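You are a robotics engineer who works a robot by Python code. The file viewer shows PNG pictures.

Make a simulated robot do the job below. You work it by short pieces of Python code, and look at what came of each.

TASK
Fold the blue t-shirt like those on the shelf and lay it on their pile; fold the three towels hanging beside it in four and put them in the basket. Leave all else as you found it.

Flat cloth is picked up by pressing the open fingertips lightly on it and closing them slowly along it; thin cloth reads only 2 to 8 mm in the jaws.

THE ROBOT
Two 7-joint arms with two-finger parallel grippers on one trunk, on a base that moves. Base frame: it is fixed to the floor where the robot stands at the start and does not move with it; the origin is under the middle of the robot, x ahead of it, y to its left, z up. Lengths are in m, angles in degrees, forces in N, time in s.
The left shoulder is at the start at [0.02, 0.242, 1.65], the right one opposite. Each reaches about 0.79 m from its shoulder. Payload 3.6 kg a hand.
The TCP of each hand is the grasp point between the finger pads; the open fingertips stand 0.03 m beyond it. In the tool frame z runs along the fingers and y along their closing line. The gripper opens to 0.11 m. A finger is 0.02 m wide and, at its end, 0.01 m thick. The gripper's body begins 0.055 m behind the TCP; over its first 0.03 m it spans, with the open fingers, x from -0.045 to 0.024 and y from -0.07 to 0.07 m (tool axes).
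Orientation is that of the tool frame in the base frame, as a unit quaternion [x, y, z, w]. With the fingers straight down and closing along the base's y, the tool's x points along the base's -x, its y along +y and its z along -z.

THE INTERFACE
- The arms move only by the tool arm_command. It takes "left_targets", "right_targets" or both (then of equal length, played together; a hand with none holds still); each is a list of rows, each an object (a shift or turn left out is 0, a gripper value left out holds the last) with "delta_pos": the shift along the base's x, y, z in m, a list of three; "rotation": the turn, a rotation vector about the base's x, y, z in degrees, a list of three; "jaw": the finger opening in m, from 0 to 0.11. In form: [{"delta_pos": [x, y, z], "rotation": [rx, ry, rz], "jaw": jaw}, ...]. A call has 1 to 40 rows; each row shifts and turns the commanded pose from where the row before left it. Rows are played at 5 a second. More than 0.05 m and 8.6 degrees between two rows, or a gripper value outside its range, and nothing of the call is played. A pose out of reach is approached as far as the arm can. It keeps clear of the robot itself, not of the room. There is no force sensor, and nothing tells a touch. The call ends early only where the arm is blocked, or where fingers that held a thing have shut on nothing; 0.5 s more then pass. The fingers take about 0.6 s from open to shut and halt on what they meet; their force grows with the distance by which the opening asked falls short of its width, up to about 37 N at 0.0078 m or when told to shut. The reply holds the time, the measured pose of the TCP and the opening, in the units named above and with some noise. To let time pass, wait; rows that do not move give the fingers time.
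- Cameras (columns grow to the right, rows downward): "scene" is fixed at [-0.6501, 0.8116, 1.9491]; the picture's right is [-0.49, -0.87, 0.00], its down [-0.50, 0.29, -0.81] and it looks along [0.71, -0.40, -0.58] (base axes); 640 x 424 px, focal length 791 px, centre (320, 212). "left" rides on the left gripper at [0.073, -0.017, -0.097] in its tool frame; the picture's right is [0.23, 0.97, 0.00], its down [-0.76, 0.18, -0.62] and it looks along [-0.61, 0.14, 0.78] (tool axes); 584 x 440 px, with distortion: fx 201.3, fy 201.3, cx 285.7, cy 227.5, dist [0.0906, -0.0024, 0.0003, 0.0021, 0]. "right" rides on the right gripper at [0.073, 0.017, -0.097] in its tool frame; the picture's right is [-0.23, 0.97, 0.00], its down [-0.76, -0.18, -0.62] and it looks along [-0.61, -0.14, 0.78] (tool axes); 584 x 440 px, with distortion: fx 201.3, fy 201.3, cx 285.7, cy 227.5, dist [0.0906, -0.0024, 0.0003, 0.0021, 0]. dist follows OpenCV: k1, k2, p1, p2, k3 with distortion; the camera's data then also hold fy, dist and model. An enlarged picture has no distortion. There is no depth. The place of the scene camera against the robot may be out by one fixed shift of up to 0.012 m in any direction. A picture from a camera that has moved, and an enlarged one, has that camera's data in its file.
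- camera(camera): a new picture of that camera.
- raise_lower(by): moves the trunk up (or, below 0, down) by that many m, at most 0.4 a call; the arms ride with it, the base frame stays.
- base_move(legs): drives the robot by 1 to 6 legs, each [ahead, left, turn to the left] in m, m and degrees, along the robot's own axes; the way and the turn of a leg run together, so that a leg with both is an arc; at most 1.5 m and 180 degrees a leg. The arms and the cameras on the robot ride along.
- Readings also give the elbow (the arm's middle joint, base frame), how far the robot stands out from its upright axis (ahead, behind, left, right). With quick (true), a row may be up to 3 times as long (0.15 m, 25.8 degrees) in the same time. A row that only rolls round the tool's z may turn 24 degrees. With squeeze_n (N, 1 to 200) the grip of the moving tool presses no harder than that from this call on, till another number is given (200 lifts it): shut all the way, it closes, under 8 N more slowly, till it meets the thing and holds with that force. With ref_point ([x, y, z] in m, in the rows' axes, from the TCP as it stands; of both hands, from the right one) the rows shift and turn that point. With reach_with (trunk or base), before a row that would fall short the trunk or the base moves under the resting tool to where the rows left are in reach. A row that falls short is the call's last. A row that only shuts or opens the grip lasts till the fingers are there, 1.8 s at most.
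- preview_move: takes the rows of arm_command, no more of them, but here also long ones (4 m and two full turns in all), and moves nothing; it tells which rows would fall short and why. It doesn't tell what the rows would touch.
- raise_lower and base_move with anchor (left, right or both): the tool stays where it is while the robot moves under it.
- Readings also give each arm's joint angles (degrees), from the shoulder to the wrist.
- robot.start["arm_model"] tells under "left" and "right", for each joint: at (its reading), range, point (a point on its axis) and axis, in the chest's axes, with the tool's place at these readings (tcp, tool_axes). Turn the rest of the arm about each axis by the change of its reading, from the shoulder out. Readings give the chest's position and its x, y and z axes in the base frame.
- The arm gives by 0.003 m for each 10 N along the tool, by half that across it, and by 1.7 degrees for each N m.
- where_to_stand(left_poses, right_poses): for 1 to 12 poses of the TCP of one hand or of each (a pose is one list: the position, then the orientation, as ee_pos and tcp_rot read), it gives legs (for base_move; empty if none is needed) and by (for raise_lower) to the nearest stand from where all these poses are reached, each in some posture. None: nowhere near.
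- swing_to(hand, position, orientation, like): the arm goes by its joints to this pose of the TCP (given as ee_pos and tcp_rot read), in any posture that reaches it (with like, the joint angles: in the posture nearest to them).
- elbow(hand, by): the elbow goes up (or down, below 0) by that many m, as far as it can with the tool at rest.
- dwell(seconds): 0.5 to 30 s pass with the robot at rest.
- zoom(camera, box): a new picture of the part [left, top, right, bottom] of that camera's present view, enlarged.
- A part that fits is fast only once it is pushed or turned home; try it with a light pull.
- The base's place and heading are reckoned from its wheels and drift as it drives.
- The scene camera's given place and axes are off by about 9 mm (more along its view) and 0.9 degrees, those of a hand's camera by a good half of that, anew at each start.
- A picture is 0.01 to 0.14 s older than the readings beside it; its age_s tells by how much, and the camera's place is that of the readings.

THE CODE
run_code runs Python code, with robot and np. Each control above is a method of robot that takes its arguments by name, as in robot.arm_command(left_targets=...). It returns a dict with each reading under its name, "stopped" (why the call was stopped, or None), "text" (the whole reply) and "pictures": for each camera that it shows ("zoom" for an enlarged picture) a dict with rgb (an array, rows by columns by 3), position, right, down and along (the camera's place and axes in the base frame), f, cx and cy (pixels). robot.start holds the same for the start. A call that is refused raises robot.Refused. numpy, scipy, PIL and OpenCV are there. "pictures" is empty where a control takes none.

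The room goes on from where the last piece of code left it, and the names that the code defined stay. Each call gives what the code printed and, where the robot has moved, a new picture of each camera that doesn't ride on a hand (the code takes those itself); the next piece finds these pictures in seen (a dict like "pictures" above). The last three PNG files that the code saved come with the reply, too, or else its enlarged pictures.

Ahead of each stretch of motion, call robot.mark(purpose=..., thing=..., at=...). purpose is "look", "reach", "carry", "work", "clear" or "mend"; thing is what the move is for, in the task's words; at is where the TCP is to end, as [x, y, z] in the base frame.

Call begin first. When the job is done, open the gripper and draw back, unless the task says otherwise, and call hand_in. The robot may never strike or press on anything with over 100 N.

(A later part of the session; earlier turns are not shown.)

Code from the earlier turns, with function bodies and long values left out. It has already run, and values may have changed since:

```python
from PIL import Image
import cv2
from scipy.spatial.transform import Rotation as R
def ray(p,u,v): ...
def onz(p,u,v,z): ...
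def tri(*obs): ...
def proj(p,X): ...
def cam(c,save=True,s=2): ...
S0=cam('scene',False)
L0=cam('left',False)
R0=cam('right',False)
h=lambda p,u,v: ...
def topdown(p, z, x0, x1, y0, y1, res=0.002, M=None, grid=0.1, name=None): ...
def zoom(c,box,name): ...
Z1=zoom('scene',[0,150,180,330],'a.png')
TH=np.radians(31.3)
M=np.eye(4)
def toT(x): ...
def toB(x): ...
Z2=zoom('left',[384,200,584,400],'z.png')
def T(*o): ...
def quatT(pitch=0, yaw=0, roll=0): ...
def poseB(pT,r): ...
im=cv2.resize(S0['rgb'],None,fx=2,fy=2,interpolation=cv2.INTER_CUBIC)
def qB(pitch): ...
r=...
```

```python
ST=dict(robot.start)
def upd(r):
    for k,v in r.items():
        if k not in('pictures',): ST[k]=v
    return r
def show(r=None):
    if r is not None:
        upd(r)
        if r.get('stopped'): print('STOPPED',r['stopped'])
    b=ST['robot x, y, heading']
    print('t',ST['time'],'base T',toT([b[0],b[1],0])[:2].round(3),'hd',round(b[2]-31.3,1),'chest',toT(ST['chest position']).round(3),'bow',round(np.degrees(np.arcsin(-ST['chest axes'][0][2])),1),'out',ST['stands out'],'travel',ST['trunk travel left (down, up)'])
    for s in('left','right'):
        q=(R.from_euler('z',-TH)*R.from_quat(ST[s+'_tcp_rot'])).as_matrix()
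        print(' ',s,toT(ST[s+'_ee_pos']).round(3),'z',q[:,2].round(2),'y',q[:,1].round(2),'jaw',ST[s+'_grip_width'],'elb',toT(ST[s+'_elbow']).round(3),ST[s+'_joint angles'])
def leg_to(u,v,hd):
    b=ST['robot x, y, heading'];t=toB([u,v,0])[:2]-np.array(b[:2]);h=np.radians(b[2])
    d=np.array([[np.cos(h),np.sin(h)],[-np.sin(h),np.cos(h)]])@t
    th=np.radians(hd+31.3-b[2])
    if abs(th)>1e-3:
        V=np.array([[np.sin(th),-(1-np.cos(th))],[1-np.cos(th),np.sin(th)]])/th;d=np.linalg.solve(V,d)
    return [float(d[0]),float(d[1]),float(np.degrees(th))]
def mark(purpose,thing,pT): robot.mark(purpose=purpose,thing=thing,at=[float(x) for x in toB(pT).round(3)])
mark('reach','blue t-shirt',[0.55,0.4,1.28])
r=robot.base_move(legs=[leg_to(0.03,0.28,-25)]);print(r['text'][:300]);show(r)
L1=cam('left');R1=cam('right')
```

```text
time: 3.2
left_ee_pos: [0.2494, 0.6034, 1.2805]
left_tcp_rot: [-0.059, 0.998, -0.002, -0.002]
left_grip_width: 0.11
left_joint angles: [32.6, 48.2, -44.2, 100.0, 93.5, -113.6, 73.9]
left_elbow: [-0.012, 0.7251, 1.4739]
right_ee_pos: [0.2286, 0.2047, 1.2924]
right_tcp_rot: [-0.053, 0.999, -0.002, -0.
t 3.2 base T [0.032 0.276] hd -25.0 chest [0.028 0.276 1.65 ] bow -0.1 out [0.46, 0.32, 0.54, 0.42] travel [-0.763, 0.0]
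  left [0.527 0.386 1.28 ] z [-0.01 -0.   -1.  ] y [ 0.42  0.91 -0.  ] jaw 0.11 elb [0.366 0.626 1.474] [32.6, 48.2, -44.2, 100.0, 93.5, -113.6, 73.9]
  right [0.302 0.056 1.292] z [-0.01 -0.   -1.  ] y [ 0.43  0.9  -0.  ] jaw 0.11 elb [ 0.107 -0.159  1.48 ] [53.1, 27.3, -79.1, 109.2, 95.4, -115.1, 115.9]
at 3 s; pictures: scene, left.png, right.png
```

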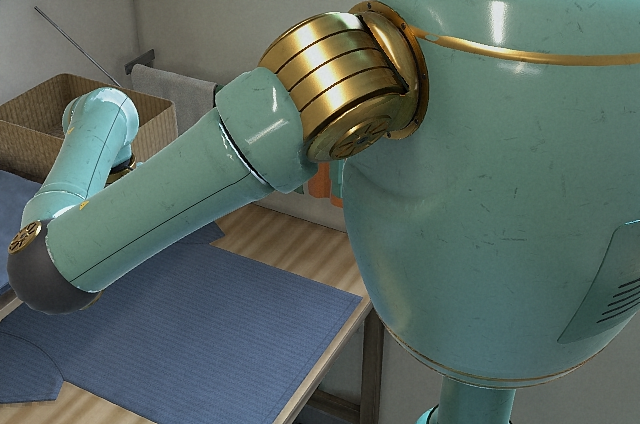

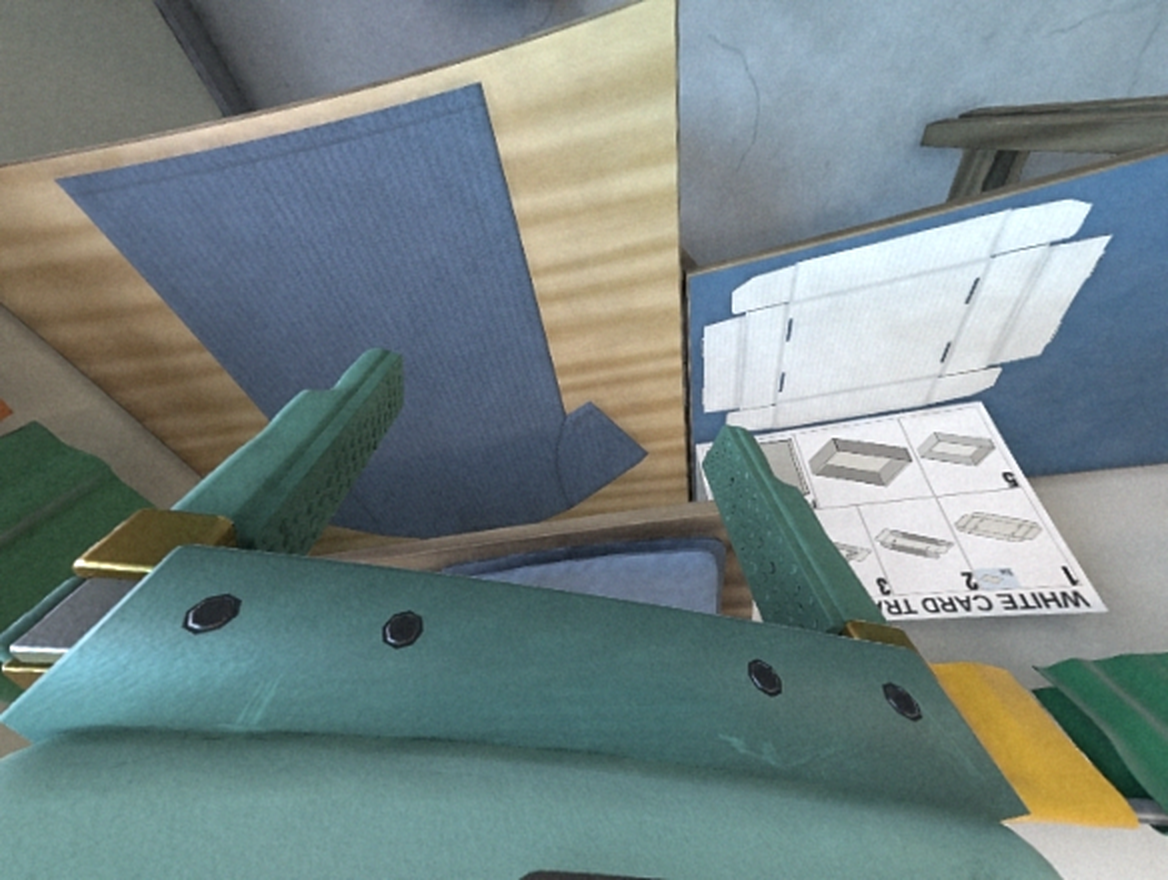

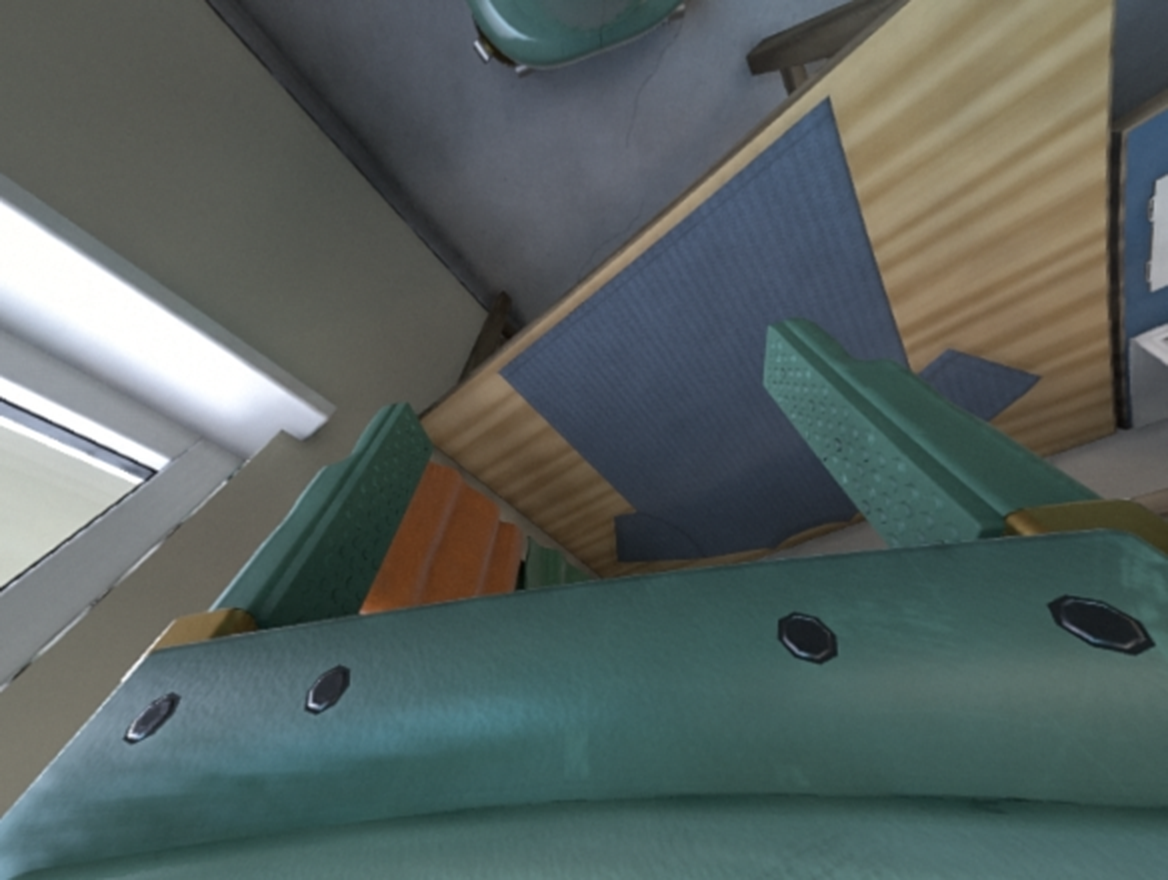

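```python
print('hem R',T(h(L0,356,180),h(R0,696,260),h(L1,55,180),h(R1,499,372)))
print('hem L',T(h(L1,481,83),h(R1,830,95)))
print('slvL low',T(h(L0,828,351),h(L1,591,401),h(R1,949,349)))
print('slvL tip',T(h(L0,882,406),h(L1,648,453),h(R1,1041,377)))
print('slvR low',T(h(L0,474,448),h(R0,799,447),h(R1,615,517)))
print('slvR tip',T(h(L0,469,506),h(R1,617,561)))
print('tab corner',T(h(L0,201,216),h(R0,577,347)))
topdown(L1,0.76,0.2,1.4,-0.5,1.2,M=M,res=0.0015,name='a.png')
topdown(R1,0.76,0.2,1.4,-0.5,1.2,M=M,res=0.0015,name='b.png')
Z3=zoom('left',[210,230,410,330],'c.png')
```

```text
hem R (array([ 0.41 , -0.18 ,  0.789]), [0.0023, 0.0023, 0.0016, 0.0045])
hem L (array([0.405, 0.315, 0.793]), [0.0043, 0.0043])
slvL low (array([0.803, 0.363, 0.789]), [0.0033, 0.0017, 0.0031])
slvL tip (array([0.93 , 0.447, 0.791]), [0.0032, 0.0013, 0.0037])
slvR low (array([ 0.802, -0.225,  0.795]), [0.0023, 0.0015, 0.0014])
slvR tip (array([ 0.971, -0.33 ,  0.755]), [0.0026, 0.0026])
tab corner (array([ 0.392, -0.381,  0.779]), [0.0046, 0.0046])
at 3 s; pictures: a.png, b.png, c.png
```

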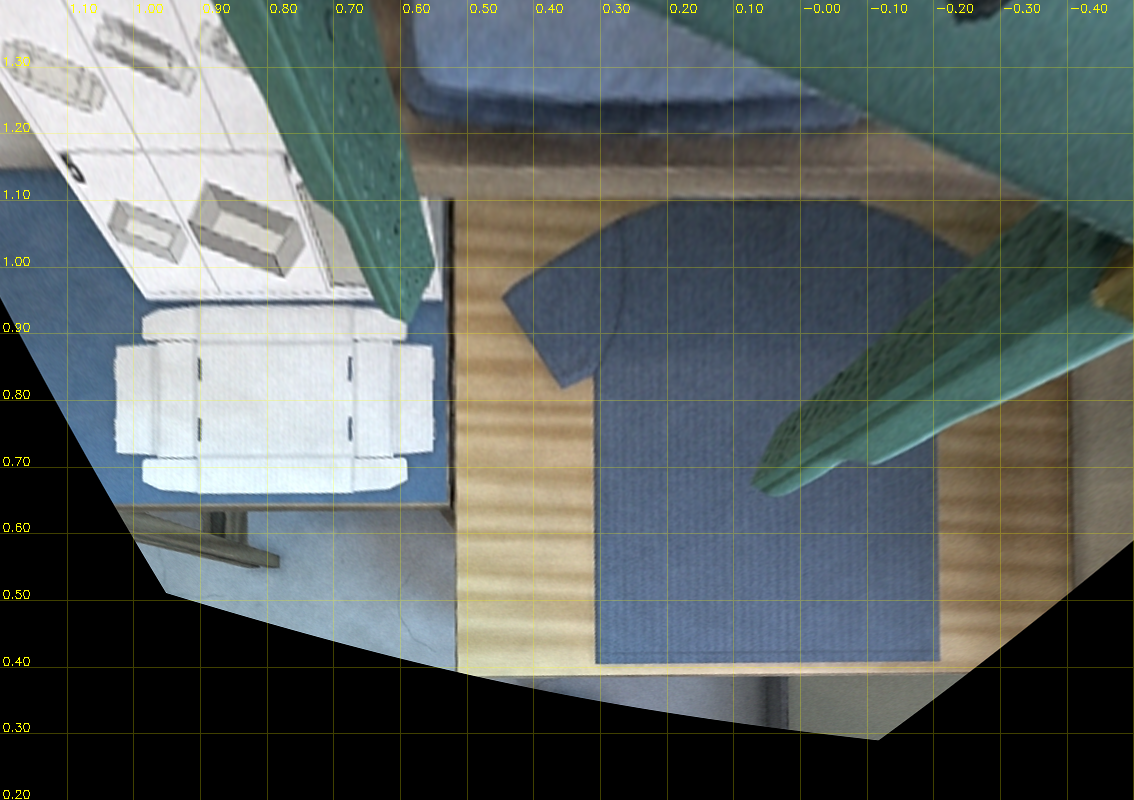

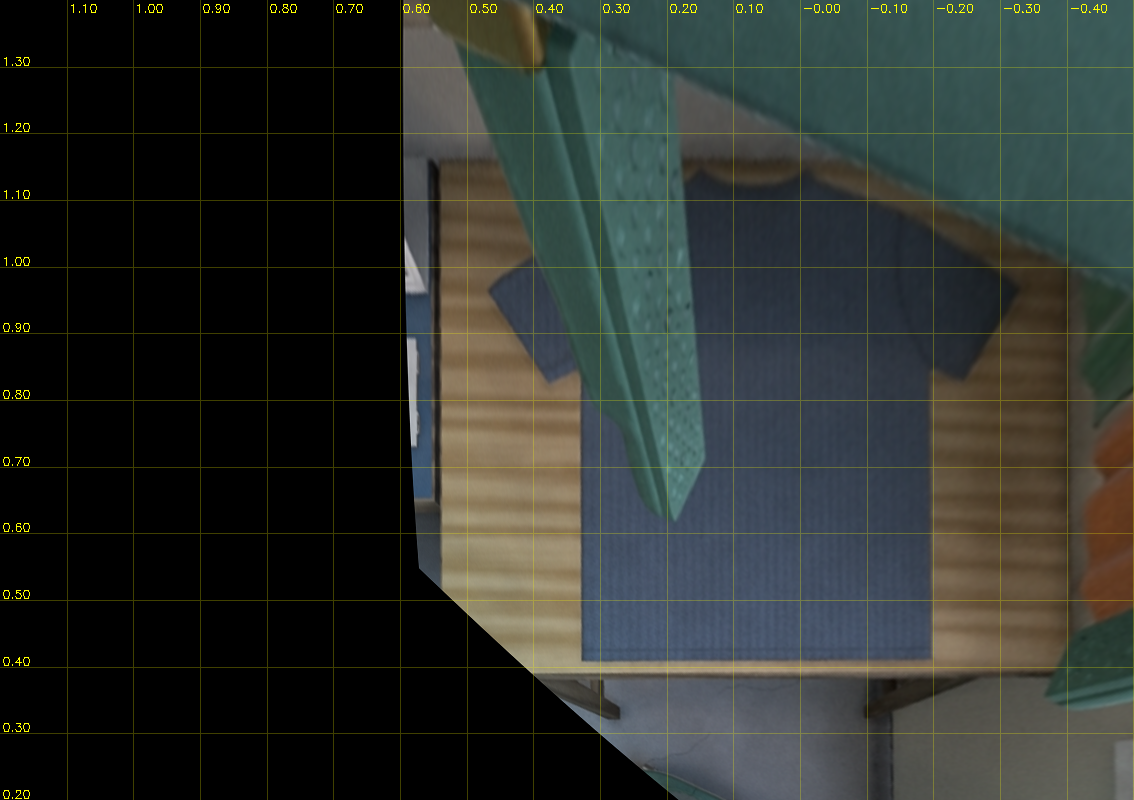

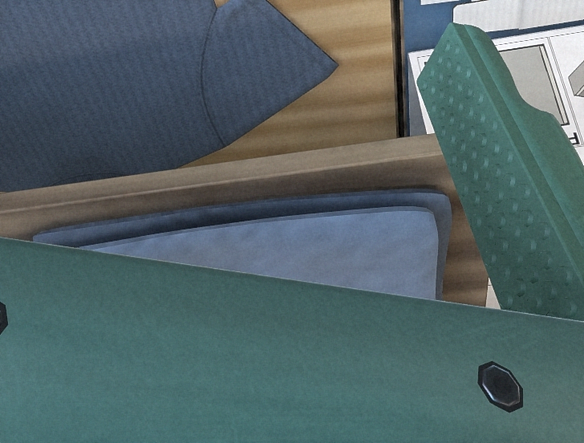

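```python
from scipy.optimize import least_squares
def adj(p,rv,dt,base=None):
    # correction in camera's own axes
    A=np.array([p['right'],p['down'],p['along']]).T
    A2=A@R.from_rotvec(rv).as_matrix();pos=np.array(p['position'])+A@dt
    if base is not None:
        Rb=R.from_euler('z',base[2]).as_matrix();c=np.r_[base[3:5],0]
        A2=Rb@A2;pos=Rb@(pos-c)+c+np.r_[base[:2],0]
    q=dict(p);q.update(position=pos,right=A2[:,0],down=A2[:,1],along=A2[:,2]);return q
g=lambda p,u,v:(p,u/2-.25,v/2-.25)
views={'S0':(S0,'s',0),'L0':(L0,'l',0),'R0':(R0,'r',0),'L1':(L1,'l',1),'R1':(R1,'r',1),'Z1':(Z1,'s',0),'Z2':(Z2,'l',0),'Z3':(Z3,'l',1)}
obs={ # name:(on table?, [(view,u,v)])
'hemR':(1,[g('S0',725,595),g('L0',356,180),g('R0',696,260),g('L1',55,180),g('R1',499,372)]),
'hemL':(1,[g('L1',481,83),g('R1',830,95)]),
'slvLlow':(1,[g('S0',114,800),g('L0',828,351),g('L1',591,401),g('R1',949,349)]),
'slvLtip':(1,[g('L0',882,406),('Z3',338,66),g('R1',1041,377)]),
'armL':(1,[g('S0',129,762),g('L0',793,372),('Z3',217,9)]),
'armR':(1,[('Z1',491,221),g('L0',500,448),g('R1',636,513)]),
'slvRlow':(1,[('Z1',529,204),g('L0',474,448),g('R0',799,447),g('R1',615,517)]),
'slvRtip':(1,[('Z1',473,127),g('L0',469,506),g('R1',617,561)]),
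'tabR':(1,[g('S0',811,501),g('L0',201,216),g('R0',577,347)]),
'pileFRlow':(0,[('Z1',231,165),('Z2',229,152),('Z3',33,238)]),
'shelfFR':(0,[g('S0',405,300),g('L0',510,560)]),
}
names=list(obs)
def unpack(x):
    cams={'s':(x[0:3],x[3:6]),'l':(x[6:9],x[9:12]),'r':(x[12:15],x[15:18])};b=x[18:21];z=x[21];P=x[22:].reshape(-1,3)
    return cams,b,z,P
b1=np.array(ST['robot x, y, heading'][:2])
def V(k,cams,b):
    p,c,s=views[k];return adj(p,*cams[c],np.r_[b,b1] if s else None)
def res(x):
    cams,b,z,P=unpack(x);out=[]
    for n,X in zip(names,P):
        on,ob=obs[n]
        if on: out.append([(X[2]-z)/0.001])
        for k,u,v in ob:
            p=V(k,cams,b);sc=p['f']/(791 if views[k][1]=='s' else 201)
            out.append((proj(p,X)[0][0]-[u,v])/(0.5*sc if views[k][1]!='s' else 0.8*sc))
    out+= [cams['s'][0]/0.009,cams['s'][1]/0.008,cams['l'][0]/0.006,cams['l'][1]/0.004,cams['r'][0]/0.006,cams['r'][1]/0.004,b/np.array([.005,.005,.008])]
    return np.concatenate(out)
P0=np.array([tri(*[(views[k][0],u,v) for k,u,v in obs[n][1]])[0] for n in names])
sol=least_squares(res,np.r_[np.zeros(21),0.78,P0.ravel()],loss='soft_l1')
cams,bb,ZT,P=unpack(sol.x)
print(sol.cost,ZT,np.sqrt(np.linalg.inv(sol.jac.T@sol.jac)[21,21]),bb,{k:(np.degrees(a).round(2),b.round(4)) for k,(a,b) in cams.items()})
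for n,X in zip(names,P):print(n,toT(X).round(3))
S0c,L0c,R0c,L1c,R1c,Z1c,Z2c,Z3c=[V(k,cams,bb) for k in views]
```

```text
25.123323618971664 0.7926886364880437 0.007417387334288584 [ 0.00129316  0.00145145 -0.00177204] {'s': (array([0.18, 0.69, 0.77]), array([-0.0004, -0.0101, -0.0011])), 'l': (array([-0.07, -0.09, -0.15]), array([ 0.0006, -0.0015, -0.0037])), 'r': (array([-0.19,  0.13, -0.12]), array([0.0008, 0.0001, 0.0071]))}
hemR [ 0.411 -0.18   0.793]
hemL [0.407 0.313 0.793]
slvLlow [0.8   0.36  0.793]
slvLtip [0.93  0.445 0.793]
armL [0.822 0.315 0.792]
armR [ 0.822 -0.183  0.793]
slvRlow [ 0.805 -0.226  0.793]
slvRtip [ 0.936 -0.308  0.793]
tabR [ 0.393 -0.377  0.792]
pileFRlow [0.756 0.209 1.138]
shelfFR [ 0.734 -0.082  1.127]
at 3 s; pictures: none, as the robot has not moved
```

```python
def OZ(p,u,v,z): return toT(onz(p,u,v,z)).round(3)
Z2=zoom('left',[384,200,584,400],'z.png') if False else Z2
for z in [1.13,1.15,1.17]:
    print(z,'top FR',OZ(Z1c,239,131,z),'top FL',OZ(Z3c,435,209,z),'top BL',OZ(Z2c,520,312,z),'collar L',OZ(Z2c,420,322,z), 'front edge L0',OZ(Z2c,500,104,z),'front edge S',OZ(Z1c,40,290,z),'right edge S',OZ(Z1c,20,54,z))
print('low FL',OZ(Z3c,448,196,1.138))
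for z in [1.10,1.12,1.14]:
    print(z,'shelf top edge: S',OZ(Z1c,300,150,z),'L0',OZ(Z2c,500,53,z),'L1',OZ(Z3c,300,166,z),'left end',OZ(Z3c,487,300,z))
for z in [1.08,1.09,1.10,1.11]:
    print(z,'shelf low edge: S',OZ(Z1c,300,167,z),'L0',OZ(Z2c,500,43,z),'L1',OZ(Z3c,300,152,z))
print('basket bottom FL',OZ(*h(S0c,224,402),1.12),'FR',OZ(*h(S0c,359,297),1.12))
for z in [1.22,1.23,1.24,1.25]: print(z,'rim FL',OZ(*h(S0c,206,303),z),'FR',OZ(*h(S0c,347,203),z),'BR',OZ(*h(S0c,127,146),z))
print('rail end',T(h(S0c,835,290),h(R0c,636,435)),'orange corner',T(h(S0c,798,447),h(L0c,157,191),h(R0c,629,344)))
print('orange back corner',T(h(S0c,821,407),h(R0c,609,365)))
```

```text
1.13 top FR [0.786 0.165 1.13 ] top FL [0.787 0.472 1.13 ] top BL [1.162 0.544 1.13 ] collar L [1.158 0.445 1.13 ] front edge L0 [0.779 0.395 1.13 ] front edge S [0.779 0.38  1.13 ] right edge S [1.022 0.163 1.13 ]
1.15 top FR [0.764 0.186 1.15 ] top FL [0.761 0.466 1.15 ] top BL [1.104 0.507 1.15 ] collar L [1.1   0.415 1.15 ] front edge L0 [0.752 0.37  1.15 ] front edge S [0.757 0.396 1.15 ] right edge S [0.994 0.184 1.15 ]
1.17 top FR [0.742 0.207 1.17 ] top FL [0.734 0.46  1.17 ] top BL [1.046 0.47  1.17 ] collar L [1.042 0.386 1.17 ] front edge L0 [0.724 0.344 1.17 ] front edge S [0.735 0.411 1.17 ] right edge S [0.966 0.205 1.17 ]
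low FL [0.765 0.477 1.138]
1.1 shelf top edge: S [0.759 0.132 1.1  ] L0 [0.761 0.412 1.1  ] L1 [0.763 0.39  1.1  ] left end [0.959 0.525 1.1  ]
1.12 shelf top edge: S [0.738 0.153 1.12 ] L0 [0.737 0.389 1.12 ] L1 [0.741 0.391 1.12 ] left end [0.923 0.516 1.12 ]
1.14 shelf top edge: S [0.717 0.174 1.14 ] L0 [0.714 0.365 1.14 ] L1 [0.719 0.391 1.14 ] left end [0.887 0.507 1.14 ]
1.08 shelf low edge: S [0.764 0.13  1.08 ] L0 [0.773 0.432 1.08 ] L1 [0.77  0.391 1.08 ]
1.09 shelf low edge: S [0.754 0.14  1.09 ] L0 [0.761 0.42  1.09 ] L1 [0.76  0.391 1.09 ]
1.1 shelf low edge: S [0.744 0.15  1.1  ] L0 [0.75  0.409 1.1  ] L1 [0.749 0.391 1.1  ]
1.11 shelf low edge: S [0.734 0.16  1.11 ] L0 [0.739 0.397 1.11 ] L1 [0.739 0.392 1.11 ]
basket bottom FL [0.791 0.133 1.12 ] FR [ 0.794 -0.082  1.12 ]
1.22 rim FL [0.8   0.123 1.22 ] FR [ 0.805 -0.095  1.22 ] BR [ 1.095 -0.092  1.22 ]
1.23 rim FL [0.788 0.136 1.23 ] FR [ 0.792 -0.08   1.23 ] BR [ 1.079 -0.077  1.23 ]
1.24 rim FL [0.775 0.148 1.24 ] FR [ 0.78  -0.064  1.24 ] BR [ 1.062 -0.062  1.24 ]
1.25 rim FL [0.762 0.16  1.25 ] FR [ 0.767 -0.049  1.25 ] BR [ 1.045 -0.047  1.25 ]
rail end (array([ 0.351, -0.286,  1.145]), [0.0025, 0.0025]) orange corner (array([ 0.38 , -0.287,  0.936]), [0.0019, 0.0018, 0.0019])
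orange back corner (array([ 0.365, -0.308,  0.982]), [0.0017, 0.0017])
at 3 s; pictures: none, as the robot has not moved
```

```python
from scipy.spatial.transform import Slerp
RT=R.from_euler('z',TH)
def ori(az=0,pitch=0,roll=0):
    # T frame. fingers tilted by pitch from straight down toward azimuth az; roll about vertical applied first (0: camera on the side opposite az)
    return R.from_euler('z',az,degrees=True)*R.from_euler('y',-pitch,degrees=True)*R.from_euler('z',roll,degrees=True)*R.from_quat([0,1,0,0])
def cur(s): return toT(ST[s+'_ee_pos']),RT.inv()*R.from_quat(ST[s+'_tcp_rot'])
CMD={}
def start_pose(s):
    p,q=cur(s)
    if s in CMD and np.linalg.norm(CMD[s][0]-p)<0.012 and (CMD[s][1]*q.inv()).magnitude()<0.06: return CMD[s]
    return p,q
def build(paths,step=0.04,rstep=7.5):
    # paths: {side:[(pos|None,rot|None,jaw|None[,minrows]),...]} same number of waypoints
    sides=list(paths);st={s:start_pose(s) for s in sides};jw={s:JAW[s] for s in sides};rows={s:[] for s in sides}
    for i in range(len(paths[sides[0]])):
        n=1;tg={}
        for s in sides:
            w=paths[s][i];p0,q0=st[s]
            p1=p0 if w[0] is None else np.array(w[0],float);q1=q0 if w[1] is None else w[1];j1=jw[s] if w[2] is None else w[2]
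            tg[s]=(p1,q1,j1)
            n=max(n,int(np.ceil(np.linalg.norm(p1-p0)/step-1e-6)),int(np.ceil(np.degrees((q1*q0.inv()).magnitude())/rstep-1e-6)),w[3] if len(w)>3 else 1)
        for s in sides:
            p0,q0=st[s];p1,q1,j1=tg[s];dp=toB(p1-p0)/n;rv=toB((q1*q0.inv()).as_rotvec(degrees=True))/n
            for k in range(n):
                row={'delta_pos':[float(x) for x in dp],'rotation':[float(x) for x in rv]}
                if j1!=jw[s]: row['jaw']=float(np.clip(jw[s]+(j1-jw[s])*(k+1)/n,0,0.11))
                rows[s].append(row)
            st[s]=(p1,q1);jw[s]=j1
    return rows,st,jw
JAW={'left':0.11,'right':0.11}
def go(step=0.04,rstep=7.5,preview=False,quiet=False,kw={},**paths):
    rows,st,jw=build(paths,step,rstep);n=len(next(iter(rows.values())))
    if preview:
        print(n,'rows;',robot.preview_move(**{s+'_targets':rows[s][:40] for s in rows})['text']);return
    for a in range(0,n,40):
        r=robot.arm_command(**{s+'_targets':rows[s][a:a+40] for s in rows},**kw);upd(r)
        if r.get('stopped'): break
    for s in rows: CMD[s]=st[s];JAW[s]=jw[s]
    if r.get('stopped'):
        for s in rows: CMD.pop(s,None)
    if not quiet or r.get('stopped'): show(r)
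    extra=[l for l in r['text'].split('\n') if not any(l.startswith(k) for k in('time','left_','right_','trunk travel','robot x','stands','chest'))]
    if extra: print('NOTE',extra)
    return r
mark('look','shirts on the shelf',[0.56,0.36,1.42])
go(left=[([0.56,0.36,1.42],ori(0,42),None)])
L2=cam('left')
```

```text
t 5.2 base T [0.032 0.275] hd -25.0 chest [0.029 0.276 1.649] bow -0.0 out [0.5, 0.32, 0.54, 0.42] travel [-0.763, 0.0]
  left [0.56  0.359 1.421] z [ 0.67 -0.   -0.74] y [-0.  1. -0.] jaw 0.11 elb [0.372 0.632 1.486] [34.9, 50.2, -42.5, 126.5, 63.6, -122.3, 114.9]
  right [0.302 0.055 1.292] z [-0.01 -0.   -1.  ] y [ 0.43  0.9  -0.  ] jaw 0.11 elb [ 0.107 -0.159  1.48 ] [53.1, 27.3, -79.1, 109.2, 95.4, -115.1, 115.9]
NOTE ["left joints allow a turn about the tool's z of: [300.0, -120.0]"]
at 5 s; pictures: scene, left.png
```

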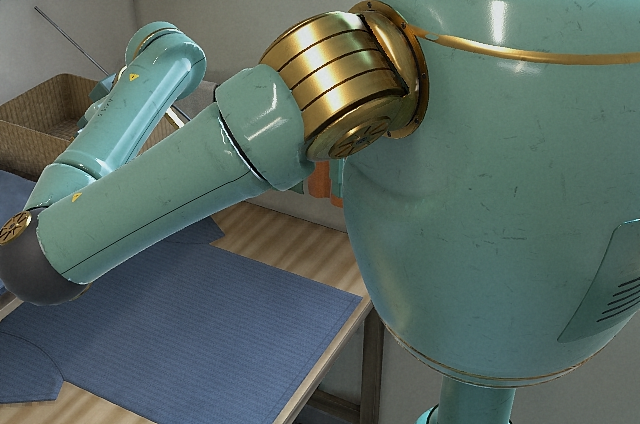

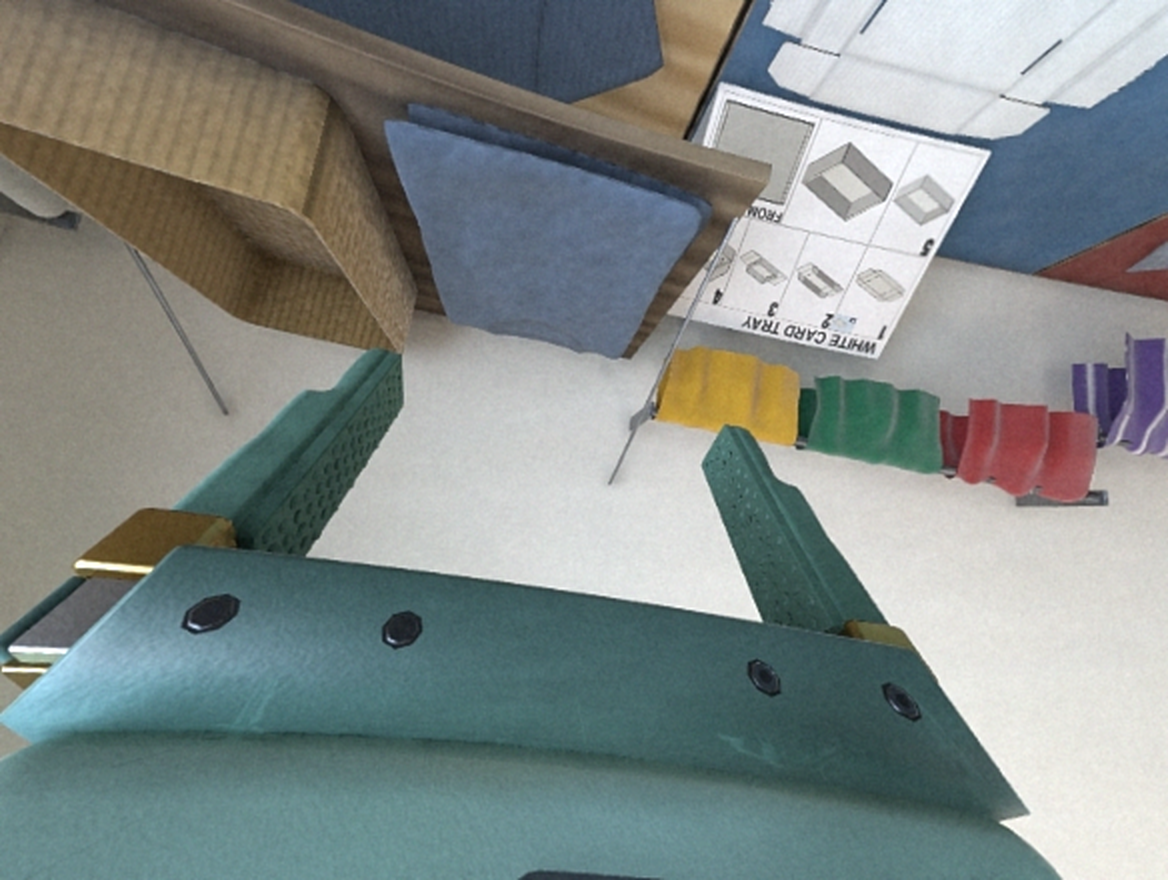

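```python
Z4=zoom('left',[180,40,380,190],'a.png')
L2c=adj(L2,*cams['l'],np.r_[bb,b1]);Z4c=adj(Z4,*cams['l'],np.r_[bb,b1])
topdown(Z4c,1.16,0.7,1.16,0.1,0.6,M=M,res=0.0006,grid=0.05,name='b.png')
print('top FR',T((Z1c,239,131),h(L2c,386,121)))
print('top BL',T((Z2c,522,311),h(L2c,621,358)))
print('top FL',T((Z3c,435,209),h(L2c,701,210)))
print('basket bottom FL',T(h(S0c,224,402),h(L2c,326,89)),'rim FL',T(h(S0c,206,303),h(L2c,305,220)))
print('rim BR',T(h(S0c,127,146),h(L2c,236,322)),'rim BL',OZ(*h(L2c,402,352),1.23))
print('stay R top',T(h(S0c,71,15),h(L2c,227,413)))
print('shelf FL',OZ(*h(L2c,770,180),1.12),'shelf BL',OZ(*h(L2c,627,359),1.12))
o,d=ray(*h(L2c,610,484));o=toT(o);d=toT(d);print('stay L top',o+d*(1.11-o[0])/d[0])
```

```text
top FR (array([0.741, 0.205, 1.166]), [0.003, 0.003])
top BL (array([1.06 , 0.484, 1.159]), [0.0051, 0.0051])
top FL (array([0.727, 0.457, 1.173]), [0.0025, 0.0025])
basket bottom FL (array([0.777, 0.143, 1.127]), [0.0047, 0.0047]) rim FL (array([0.773, 0.15 , 1.239]), [0.002, 0.002])
rim BR (array([ 1.078, -0.074,  1.229]), [0.0029, 0.0029]) rim BL [1.04  0.156 1.23 ]
stay R top (array([ 1.151, -0.1  ,  1.35 ]), [0.0053, 0.0053])
shelf FL [0.735 0.517 1.12 ] shelf BL [1.131 0.514 1.12 ]
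stay L top [1.11       0.50983482 1.35918898]
at 5 s; pictures: a.png, b.png
```

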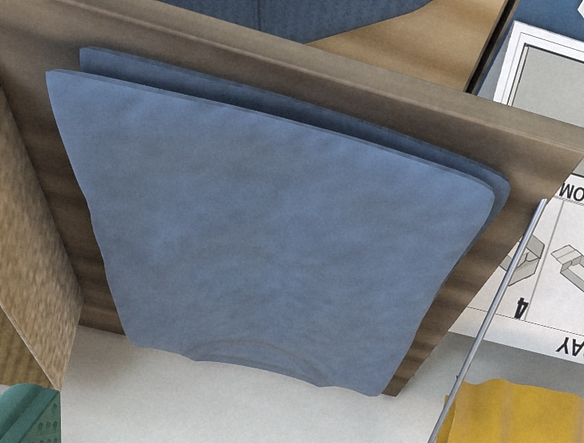

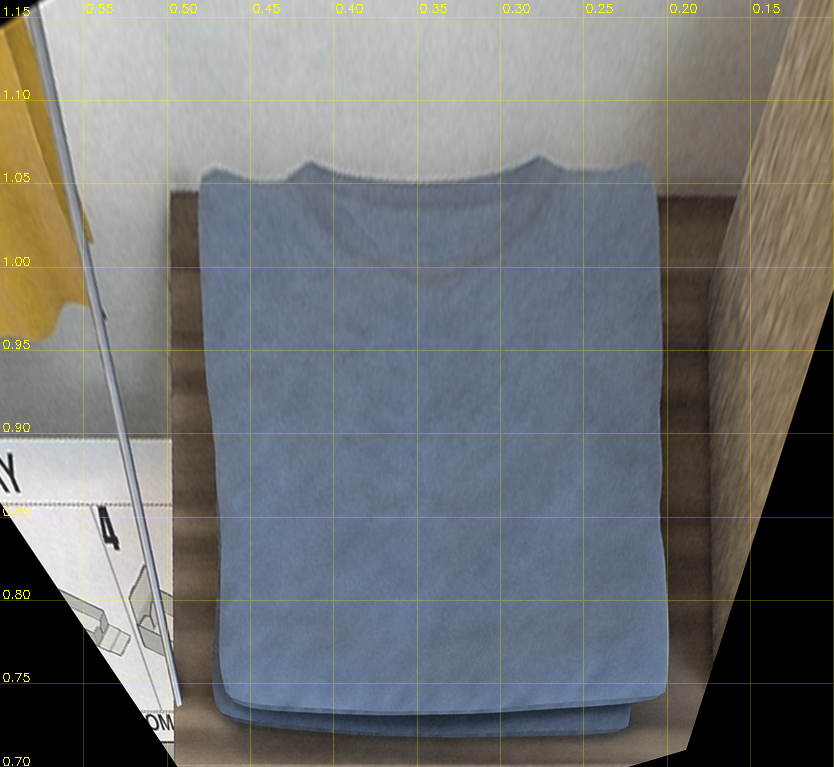

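```python
mark('reach','blue t-shirt',[0.56,0.36,1.04])
r=robot.raise_lower(by=-0.38);show(r);CMD.clear()
L3=cam('left');R3=cam('right')
```

```text
t 10.3 base T [0.032 0.275] hd -25.0 chest [0.056 0.263 1.27 ] bow 4.8 out [0.5, 0.32, 0.51, 0.43] travel [-0.383, 0.38]
  left [0.56  0.359 1.041] z [ 0.67  0.   -0.75] y [0. 1. 0.] jaw 0.11 elb [0.353 0.6   1.043] [23.9, 39.8, -24.1, 133.0, 61.4, -133.9, 108.3]
  right [0.301 0.055 0.913] z [-0. -0. -1.] y [ 0.43  0.9  -0.  ] jaw 0.11 elb [ 0.157 -0.19   1.155] [72.3, 28.8, -97.9, 115.5, 94.4, -99.2, 120.6]
at 10 s; pictures: scene, left.png, right.png
```

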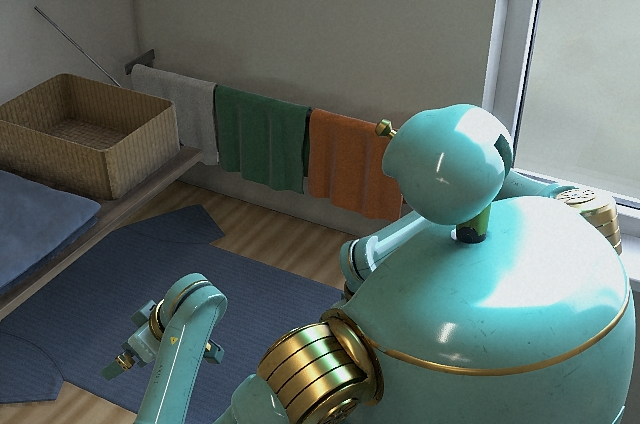

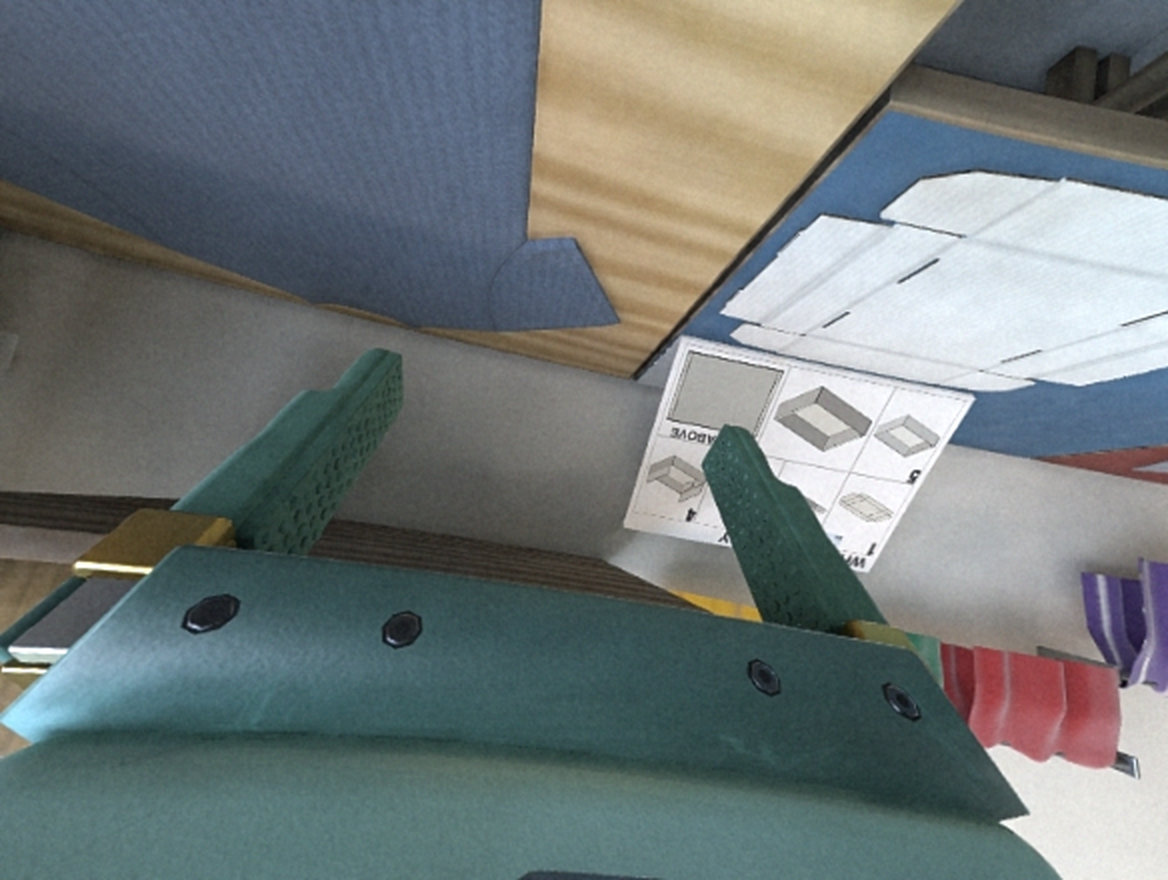

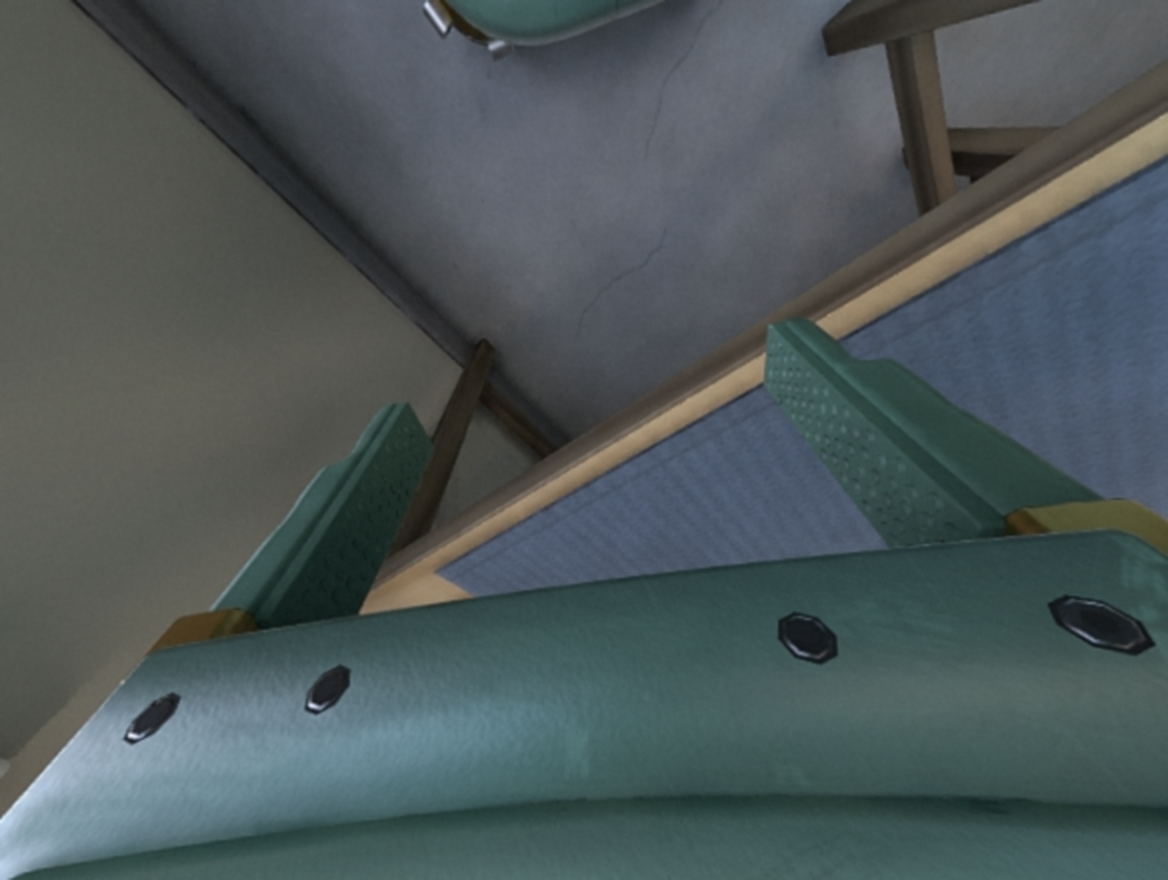

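```python
BASEFIX=np.r_[bb,b1]
def C(p,side): return adj(p,*cams[side],BASEFIX)
L3c=C(L3,'l');R3c=C(R3,'r')
print('left leg foot',OZ(*h(R3c,827,55),0),OZ(*h(R3c,822,30),0),OZ(*h(R1c,750,72),0),'right leg foot',OZ(*h(R3c,485,340),0))
print('base front',T(h(R3c,530,45),h(R1c,550,69)))
for z in[0.1,0.2,0.3]: print(z,'base pts',OZ(*h(R3c,530,45),z),OZ(*h(R3c,660,2),z),OZ(*h(R1c,550,69),z),OZ(*h(R1c,684,8),z),'wheel',OZ(*h(R3c,440,35),z/2))
print('hemR',T(h(L0c,356,180),h(R1c,499,372),h(R3c,434,573),h(L1c,55,180)))
print('slvLtip',T(h(L3c,620,323),(Z3c,338,66),h(R1c,1041,377)),'low',T(h(L3c,574,237),h(L1c,591,401),h(L0c,828,351)))
print('table BL',OZ(*h(L3c,634,378),0.79))
for z in [1.09,1.10,1.11]: print('shelf under back edge',OZ(*h(L3c,606,561),z))
AM=robot.start['arm_model']
def fk(s,q,all=False):
    m=AM[s];Rm=np.eye(3);t=np.zeros(3);pts=[]
    for i in range(7):
        p=Rm@np.array(m['point'][i])+t;a=Rm@np.array(m['axis'][i]);a/=np.linalg.norm(a);pts.append(p)
        Ri=R.from_rotvec(a*np.radians(q[i]-m['at'][i])).as_matrix()
        Rm=Ri@Rm;t=Ri@(t-p)+p
    return Rm@np.array(m['tcp'])+t,Rm@np.array(m['tool_axes']).T,np.array(pts)
def chestT():
    return toT(ST['chest position']),M[:3,:3].T@np.array(ST['chest axes']).T
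c,A=chestT()
for s in('left','right'):
    p,Q,pts=fk(s,ST[s+'_joint angles']);print(s,(c+A@p).round(3),toT(ST[s+'_ee_pos']).round(3),(A@Q)[:,2].round(2),(c+pts@A.T)[[1,3,5]].round(3))
topdown(L3c,0.79,0.55,1.2,-0.4,0.6,M=M,res=0.001,name='a.png')
S3=cam('scene',s=2)
```

```text
left leg foot [0.465 0.468 0.   ] [0.431 0.469 0.   ] [0.456 0.468 0.   ] right leg foot [ 0.439 -0.343  0.   ]
base front (array([0.177, 0.098, 0.366]), [0.004, 0.004])
0.1 base pts [0.148 0.092 0.1  ] [0.237 0.264 0.1  ] [0.157 0.102 0.1  ] [0.267 0.37  0.1  ] wheel [ 0.048 -0.015  0.05 ]
0.2 base pts [0.159 0.092 0.2  ] [0.238 0.246 0.2  ] [0.164 0.102 0.2  ] [0.266 0.349 0.2  ] wheel [ 0.059 -0.009  0.1  ]
0.3 base pts [0.17  0.093 0.3  ] [0.239 0.228 0.3  ] [0.171 0.102 0.3  ] [0.264 0.328 0.3  ] wheel [ 0.069 -0.003  0.15 ]
hemR (array([ 0.41 , -0.18 ,  0.794]), [0.0008, 0.001, 0.0013, 0.0005])
slvLtip (array([0.937, 0.447, 0.785]), [0.0022, 0.002, 0.0023]) low (array([0.804, 0.362, 0.784]), [0.0029, 0.001, 0.0032])
table BL [1.09  0.519 0.79 ]
shelf under back edge [0.859 0.452 1.09 ]
shelf under back edge [1.019 0.494 1.1  ]
shelf under back edge [1.179 0.536 1.11 ]
left [0.559 0.359 1.041] [0.56  0.359 1.041] [ 0.67 -0.   -0.75] [[0.176 0.473 1.268]
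 [0.353 0.601 1.043]
 [0.433 0.36  1.183]]
right [0.301 0.055 0.913] [0.301 0.055 0.913] [-0. -0. -1.] [[-0.029  0.035  1.268]
 [ 0.157 -0.19   1.155]
 [ 0.301  0.056  1.103]]
at 10 s; pictures: a.png, scene.png
```

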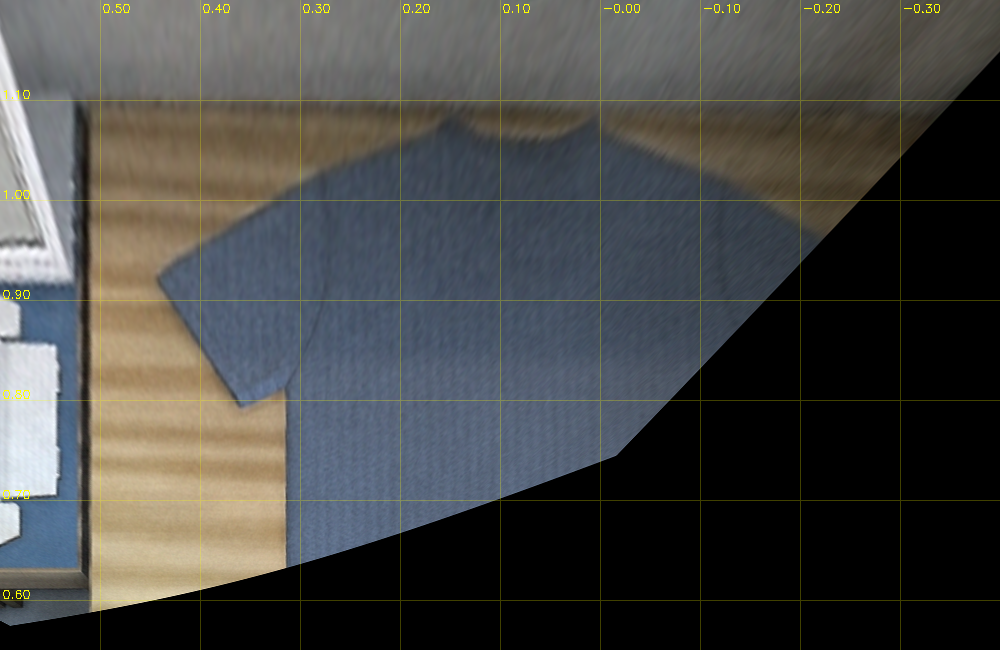

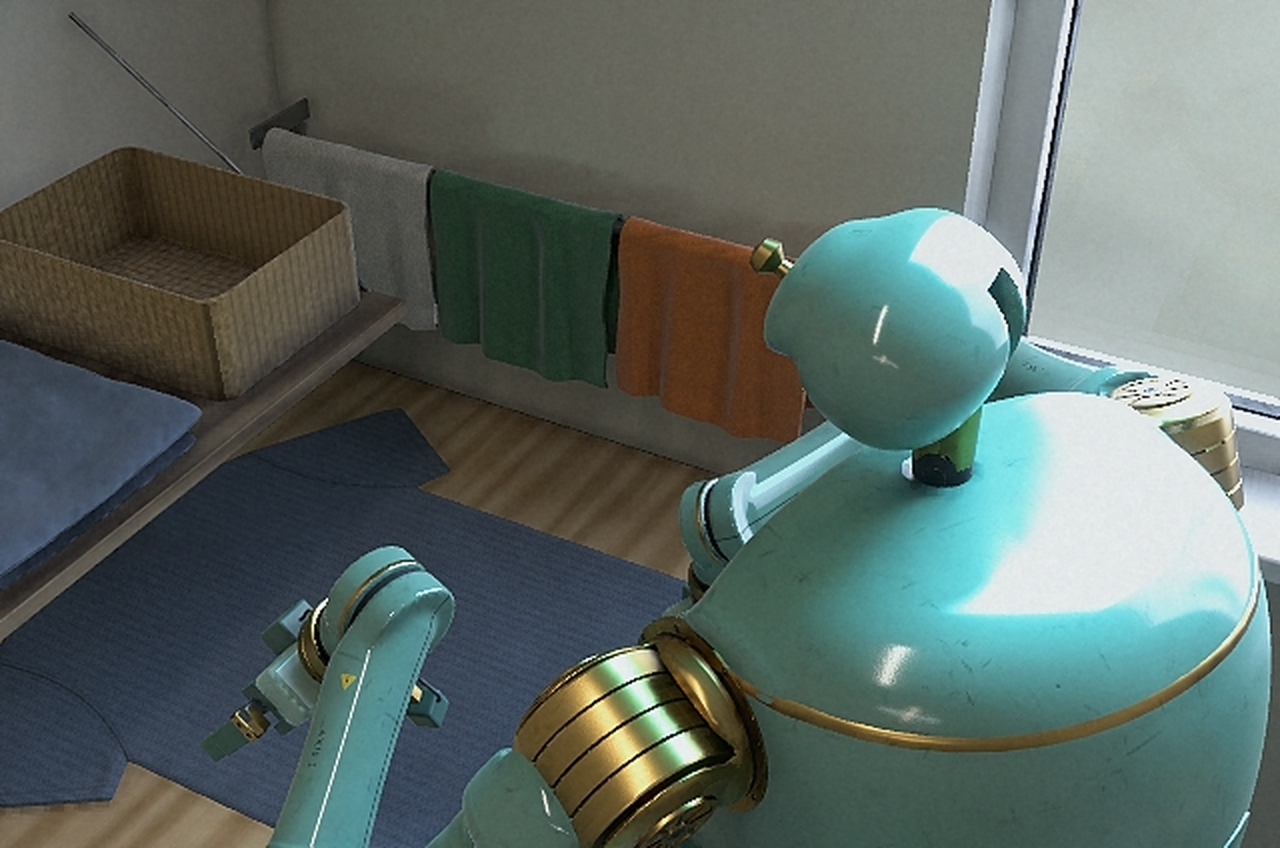

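```python
def chest_at(u,v,hd,z=1.23,fwd=0.04,bow=6):
    A=(R.from_euler('z',hd,degrees=True)*R.from_euler('y',bow,degrees=True)).as_matrix()
    return np.array([u+fwd*np.cos(np.radians(hd)),v+fwd*np.sin(np.radians(hd)),z]),A
def ik(s,p,r,ch=None,q0=None,elb=None,w=0.03):
    c,A=ch if ch is not None else chestT()
    pc=A.T@(np.array(p)-c);Qc=A.T@r.as_matrix();rg=np.array(AM[s]['range'])
    q0=np.clip(np.array(q0 if q0 is not None else ST[s+'_joint angles'],float),rg[:,0]+3,rg[:,1]-3)
    def f(q):
        x,Q,pts=fk(s,q);e=[(x-pc),0.3*R.from_matrix(Q@Qc.T).as_rotvec()]
        e.append(w*(c+A@pts[3]-np.array(elb)) if elb is not None else 1e-5*(q-q0))
        return np.concatenate(e)
    so=least_squares(f,q0,bounds=(rg[:,0]+2,rg[:,1]-2),x_scale=50)
    x,Q,pts=fk(s,so.x);W=c+pts@A.T
    return so.x,float(np.linalg.norm(so.fun[:6])),W
def tipoff(r): 
    Q=r.as_matrix();return 0.03*Q[:,2]-0.008*Q[:,0]*np.sign(Q[2,0])*(abs(Q[2,0])>0.05)
ch=chest_at(0.19,0.25,35)
rng=np.random.default_rng(0)
for roll in [180]:
  sols=[]
  for k in range(12):
    q0=np.array([40,20,-20,60,0,0,0])+rng.normal(size=7)*[10,10,30,10,90,70,90]
    q,e,W=ik('right',[0.72,0.30,0.88],ori(33,45,roll),ch,q0,elb=[0.45,-0.02,0.93])
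    if e<0.004 and not any(np.abs(q-x).max()<5 for x in sols): sols.append(q);print(roll,q.round(),round(e,4),W[3].round(3),W[5].round(3))
  for q in sols:
    print('--')
    for p,az in [([0.88,0.39,0.815],33),([0.89,0.2,0.89],0),([0.89,0.02,0.82],-33),([0.88,-0.26,0.815],-33),([0.89,-0.07,0.89],0),([0.89,0.11,0.82],33)]:
        q,e,W=ik('right',p,ori(az,45,roll),ch,q,elb=[0.5,0.05,0.9]);print(p,q.round(),round(e,4),'elb',W[3].round(3),'wr',W[5].round(3))
c,A=chestT();im=cv2.resize(S3['rgb'],None,fx=2,fy=2,interpolation=cv2.INTER_CUBIC);S3c=adj(S3,*cams['s'])
for s in('left','right'):
    p,Q,pts=fk(s,ST[s+'_joint angles']);W=toB(c+np.r_[pts,[p]]@A.T)
    uv,zz=proj(S3c,W)
    for a,z_ in zip(uv,zz): cv2.circle(im,tuple((a*2).astype(int)),3,(255,0,0),-1);cv2.circle(im,tuple((a*2).astype(int)),int(0.05*791*2/z_),(255,255,0),1)
Image.fromarray(im).save('a.png')
```

```text
180 [   2.   24.  -13.  122.   28.  -82. -130.] 0.0 [ 0.455 -0.008  0.939] [0.607 0.227 1.014]
180 [  2.  24. -13. 122. 161.  82.   3.] 0.0 [ 0.455 -0.008  0.939] [0.607 0.227 1.014]
--
[0.88, 0.39, 0.815] [  33.   13.  -15.   67.   24.  -55. -152.] 0.0001 elb [0.55  0.127 0.97 ] wr [0.767 0.317 0.949]
[0.89, 0.2, 0.89] [  20.   16.    7.   96.   18.  -85. -126.] 0.0 elb [0.511 0.067 0.945] wr [0.756 0.2   1.024]
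[0.89, 0.02, 0.82] [  15.   15.   26.   84.   -0.  -78. -112.] 0.0 elb [0.491 0.055 0.938] wr [0.777 0.093 0.954]
[0.88, -0.26, 0.815] [  19.   29.   68.   59.   15.  -53. -170.] 0.0001 elb [ 0.533 -0.019  0.977] wr [ 0.767 -0.187  0.949]
[0.89, -0.07, 0.89] [   9.   22.   49.   93.   44.  -79. -170.] 0.0001 elb [ 0.484 -0.005  0.948] wr [ 0.756 -0.07   1.024]
[0.89, 0.11, 0.82] [   4.   49.   -4.   83.   61.  -41. -170.] 0.0005 elb [ 0.529 -0.095  1.022] wr [0.777 0.037 0.954]
--
[0.88, 0.39, 0.815] [ 34.  -7.  18.  67. 162.  57. -31.] 0.0004 elb [0.501 0.205 0.966] wr [0.767 0.317 0.95 ]
[0.89, 0.2, 0.89] [ 20.  16.   7.  96. 149.  85.   5.] 0.0 elb [0.511 0.067 0.945] wr [0.756 0.2   1.024]
[0.89, 0.02, 0.82] [ 15.  15.  25.  84. 136.  78.  24.] 0.0 elb [0.491 0.055 0.938] wr [0.777 0.093 0.954]
[0.88, -0.26, 0.815] [ 26.  27.  78.  59. 162.  53. -29.] 0.0001 elb [0.554 0.006 0.982] wr [ 0.767 -0.187  0.949]
[0.89, -0.07, 0.89] [ 30.   9.  68.  93. 162.  87. -64.] 0.0001 elb [0.532 0.1   0.956] wr [ 0.756 -0.07   1.024]
[0.89, 0.11, 0.82] [  41.   -4.   73.   83.  162.   89. -100.] 0.0002 elb [0.532 0.189 0.976] wr [0.777 0.037 0.954]
at 10 s; pictures: a.png
```

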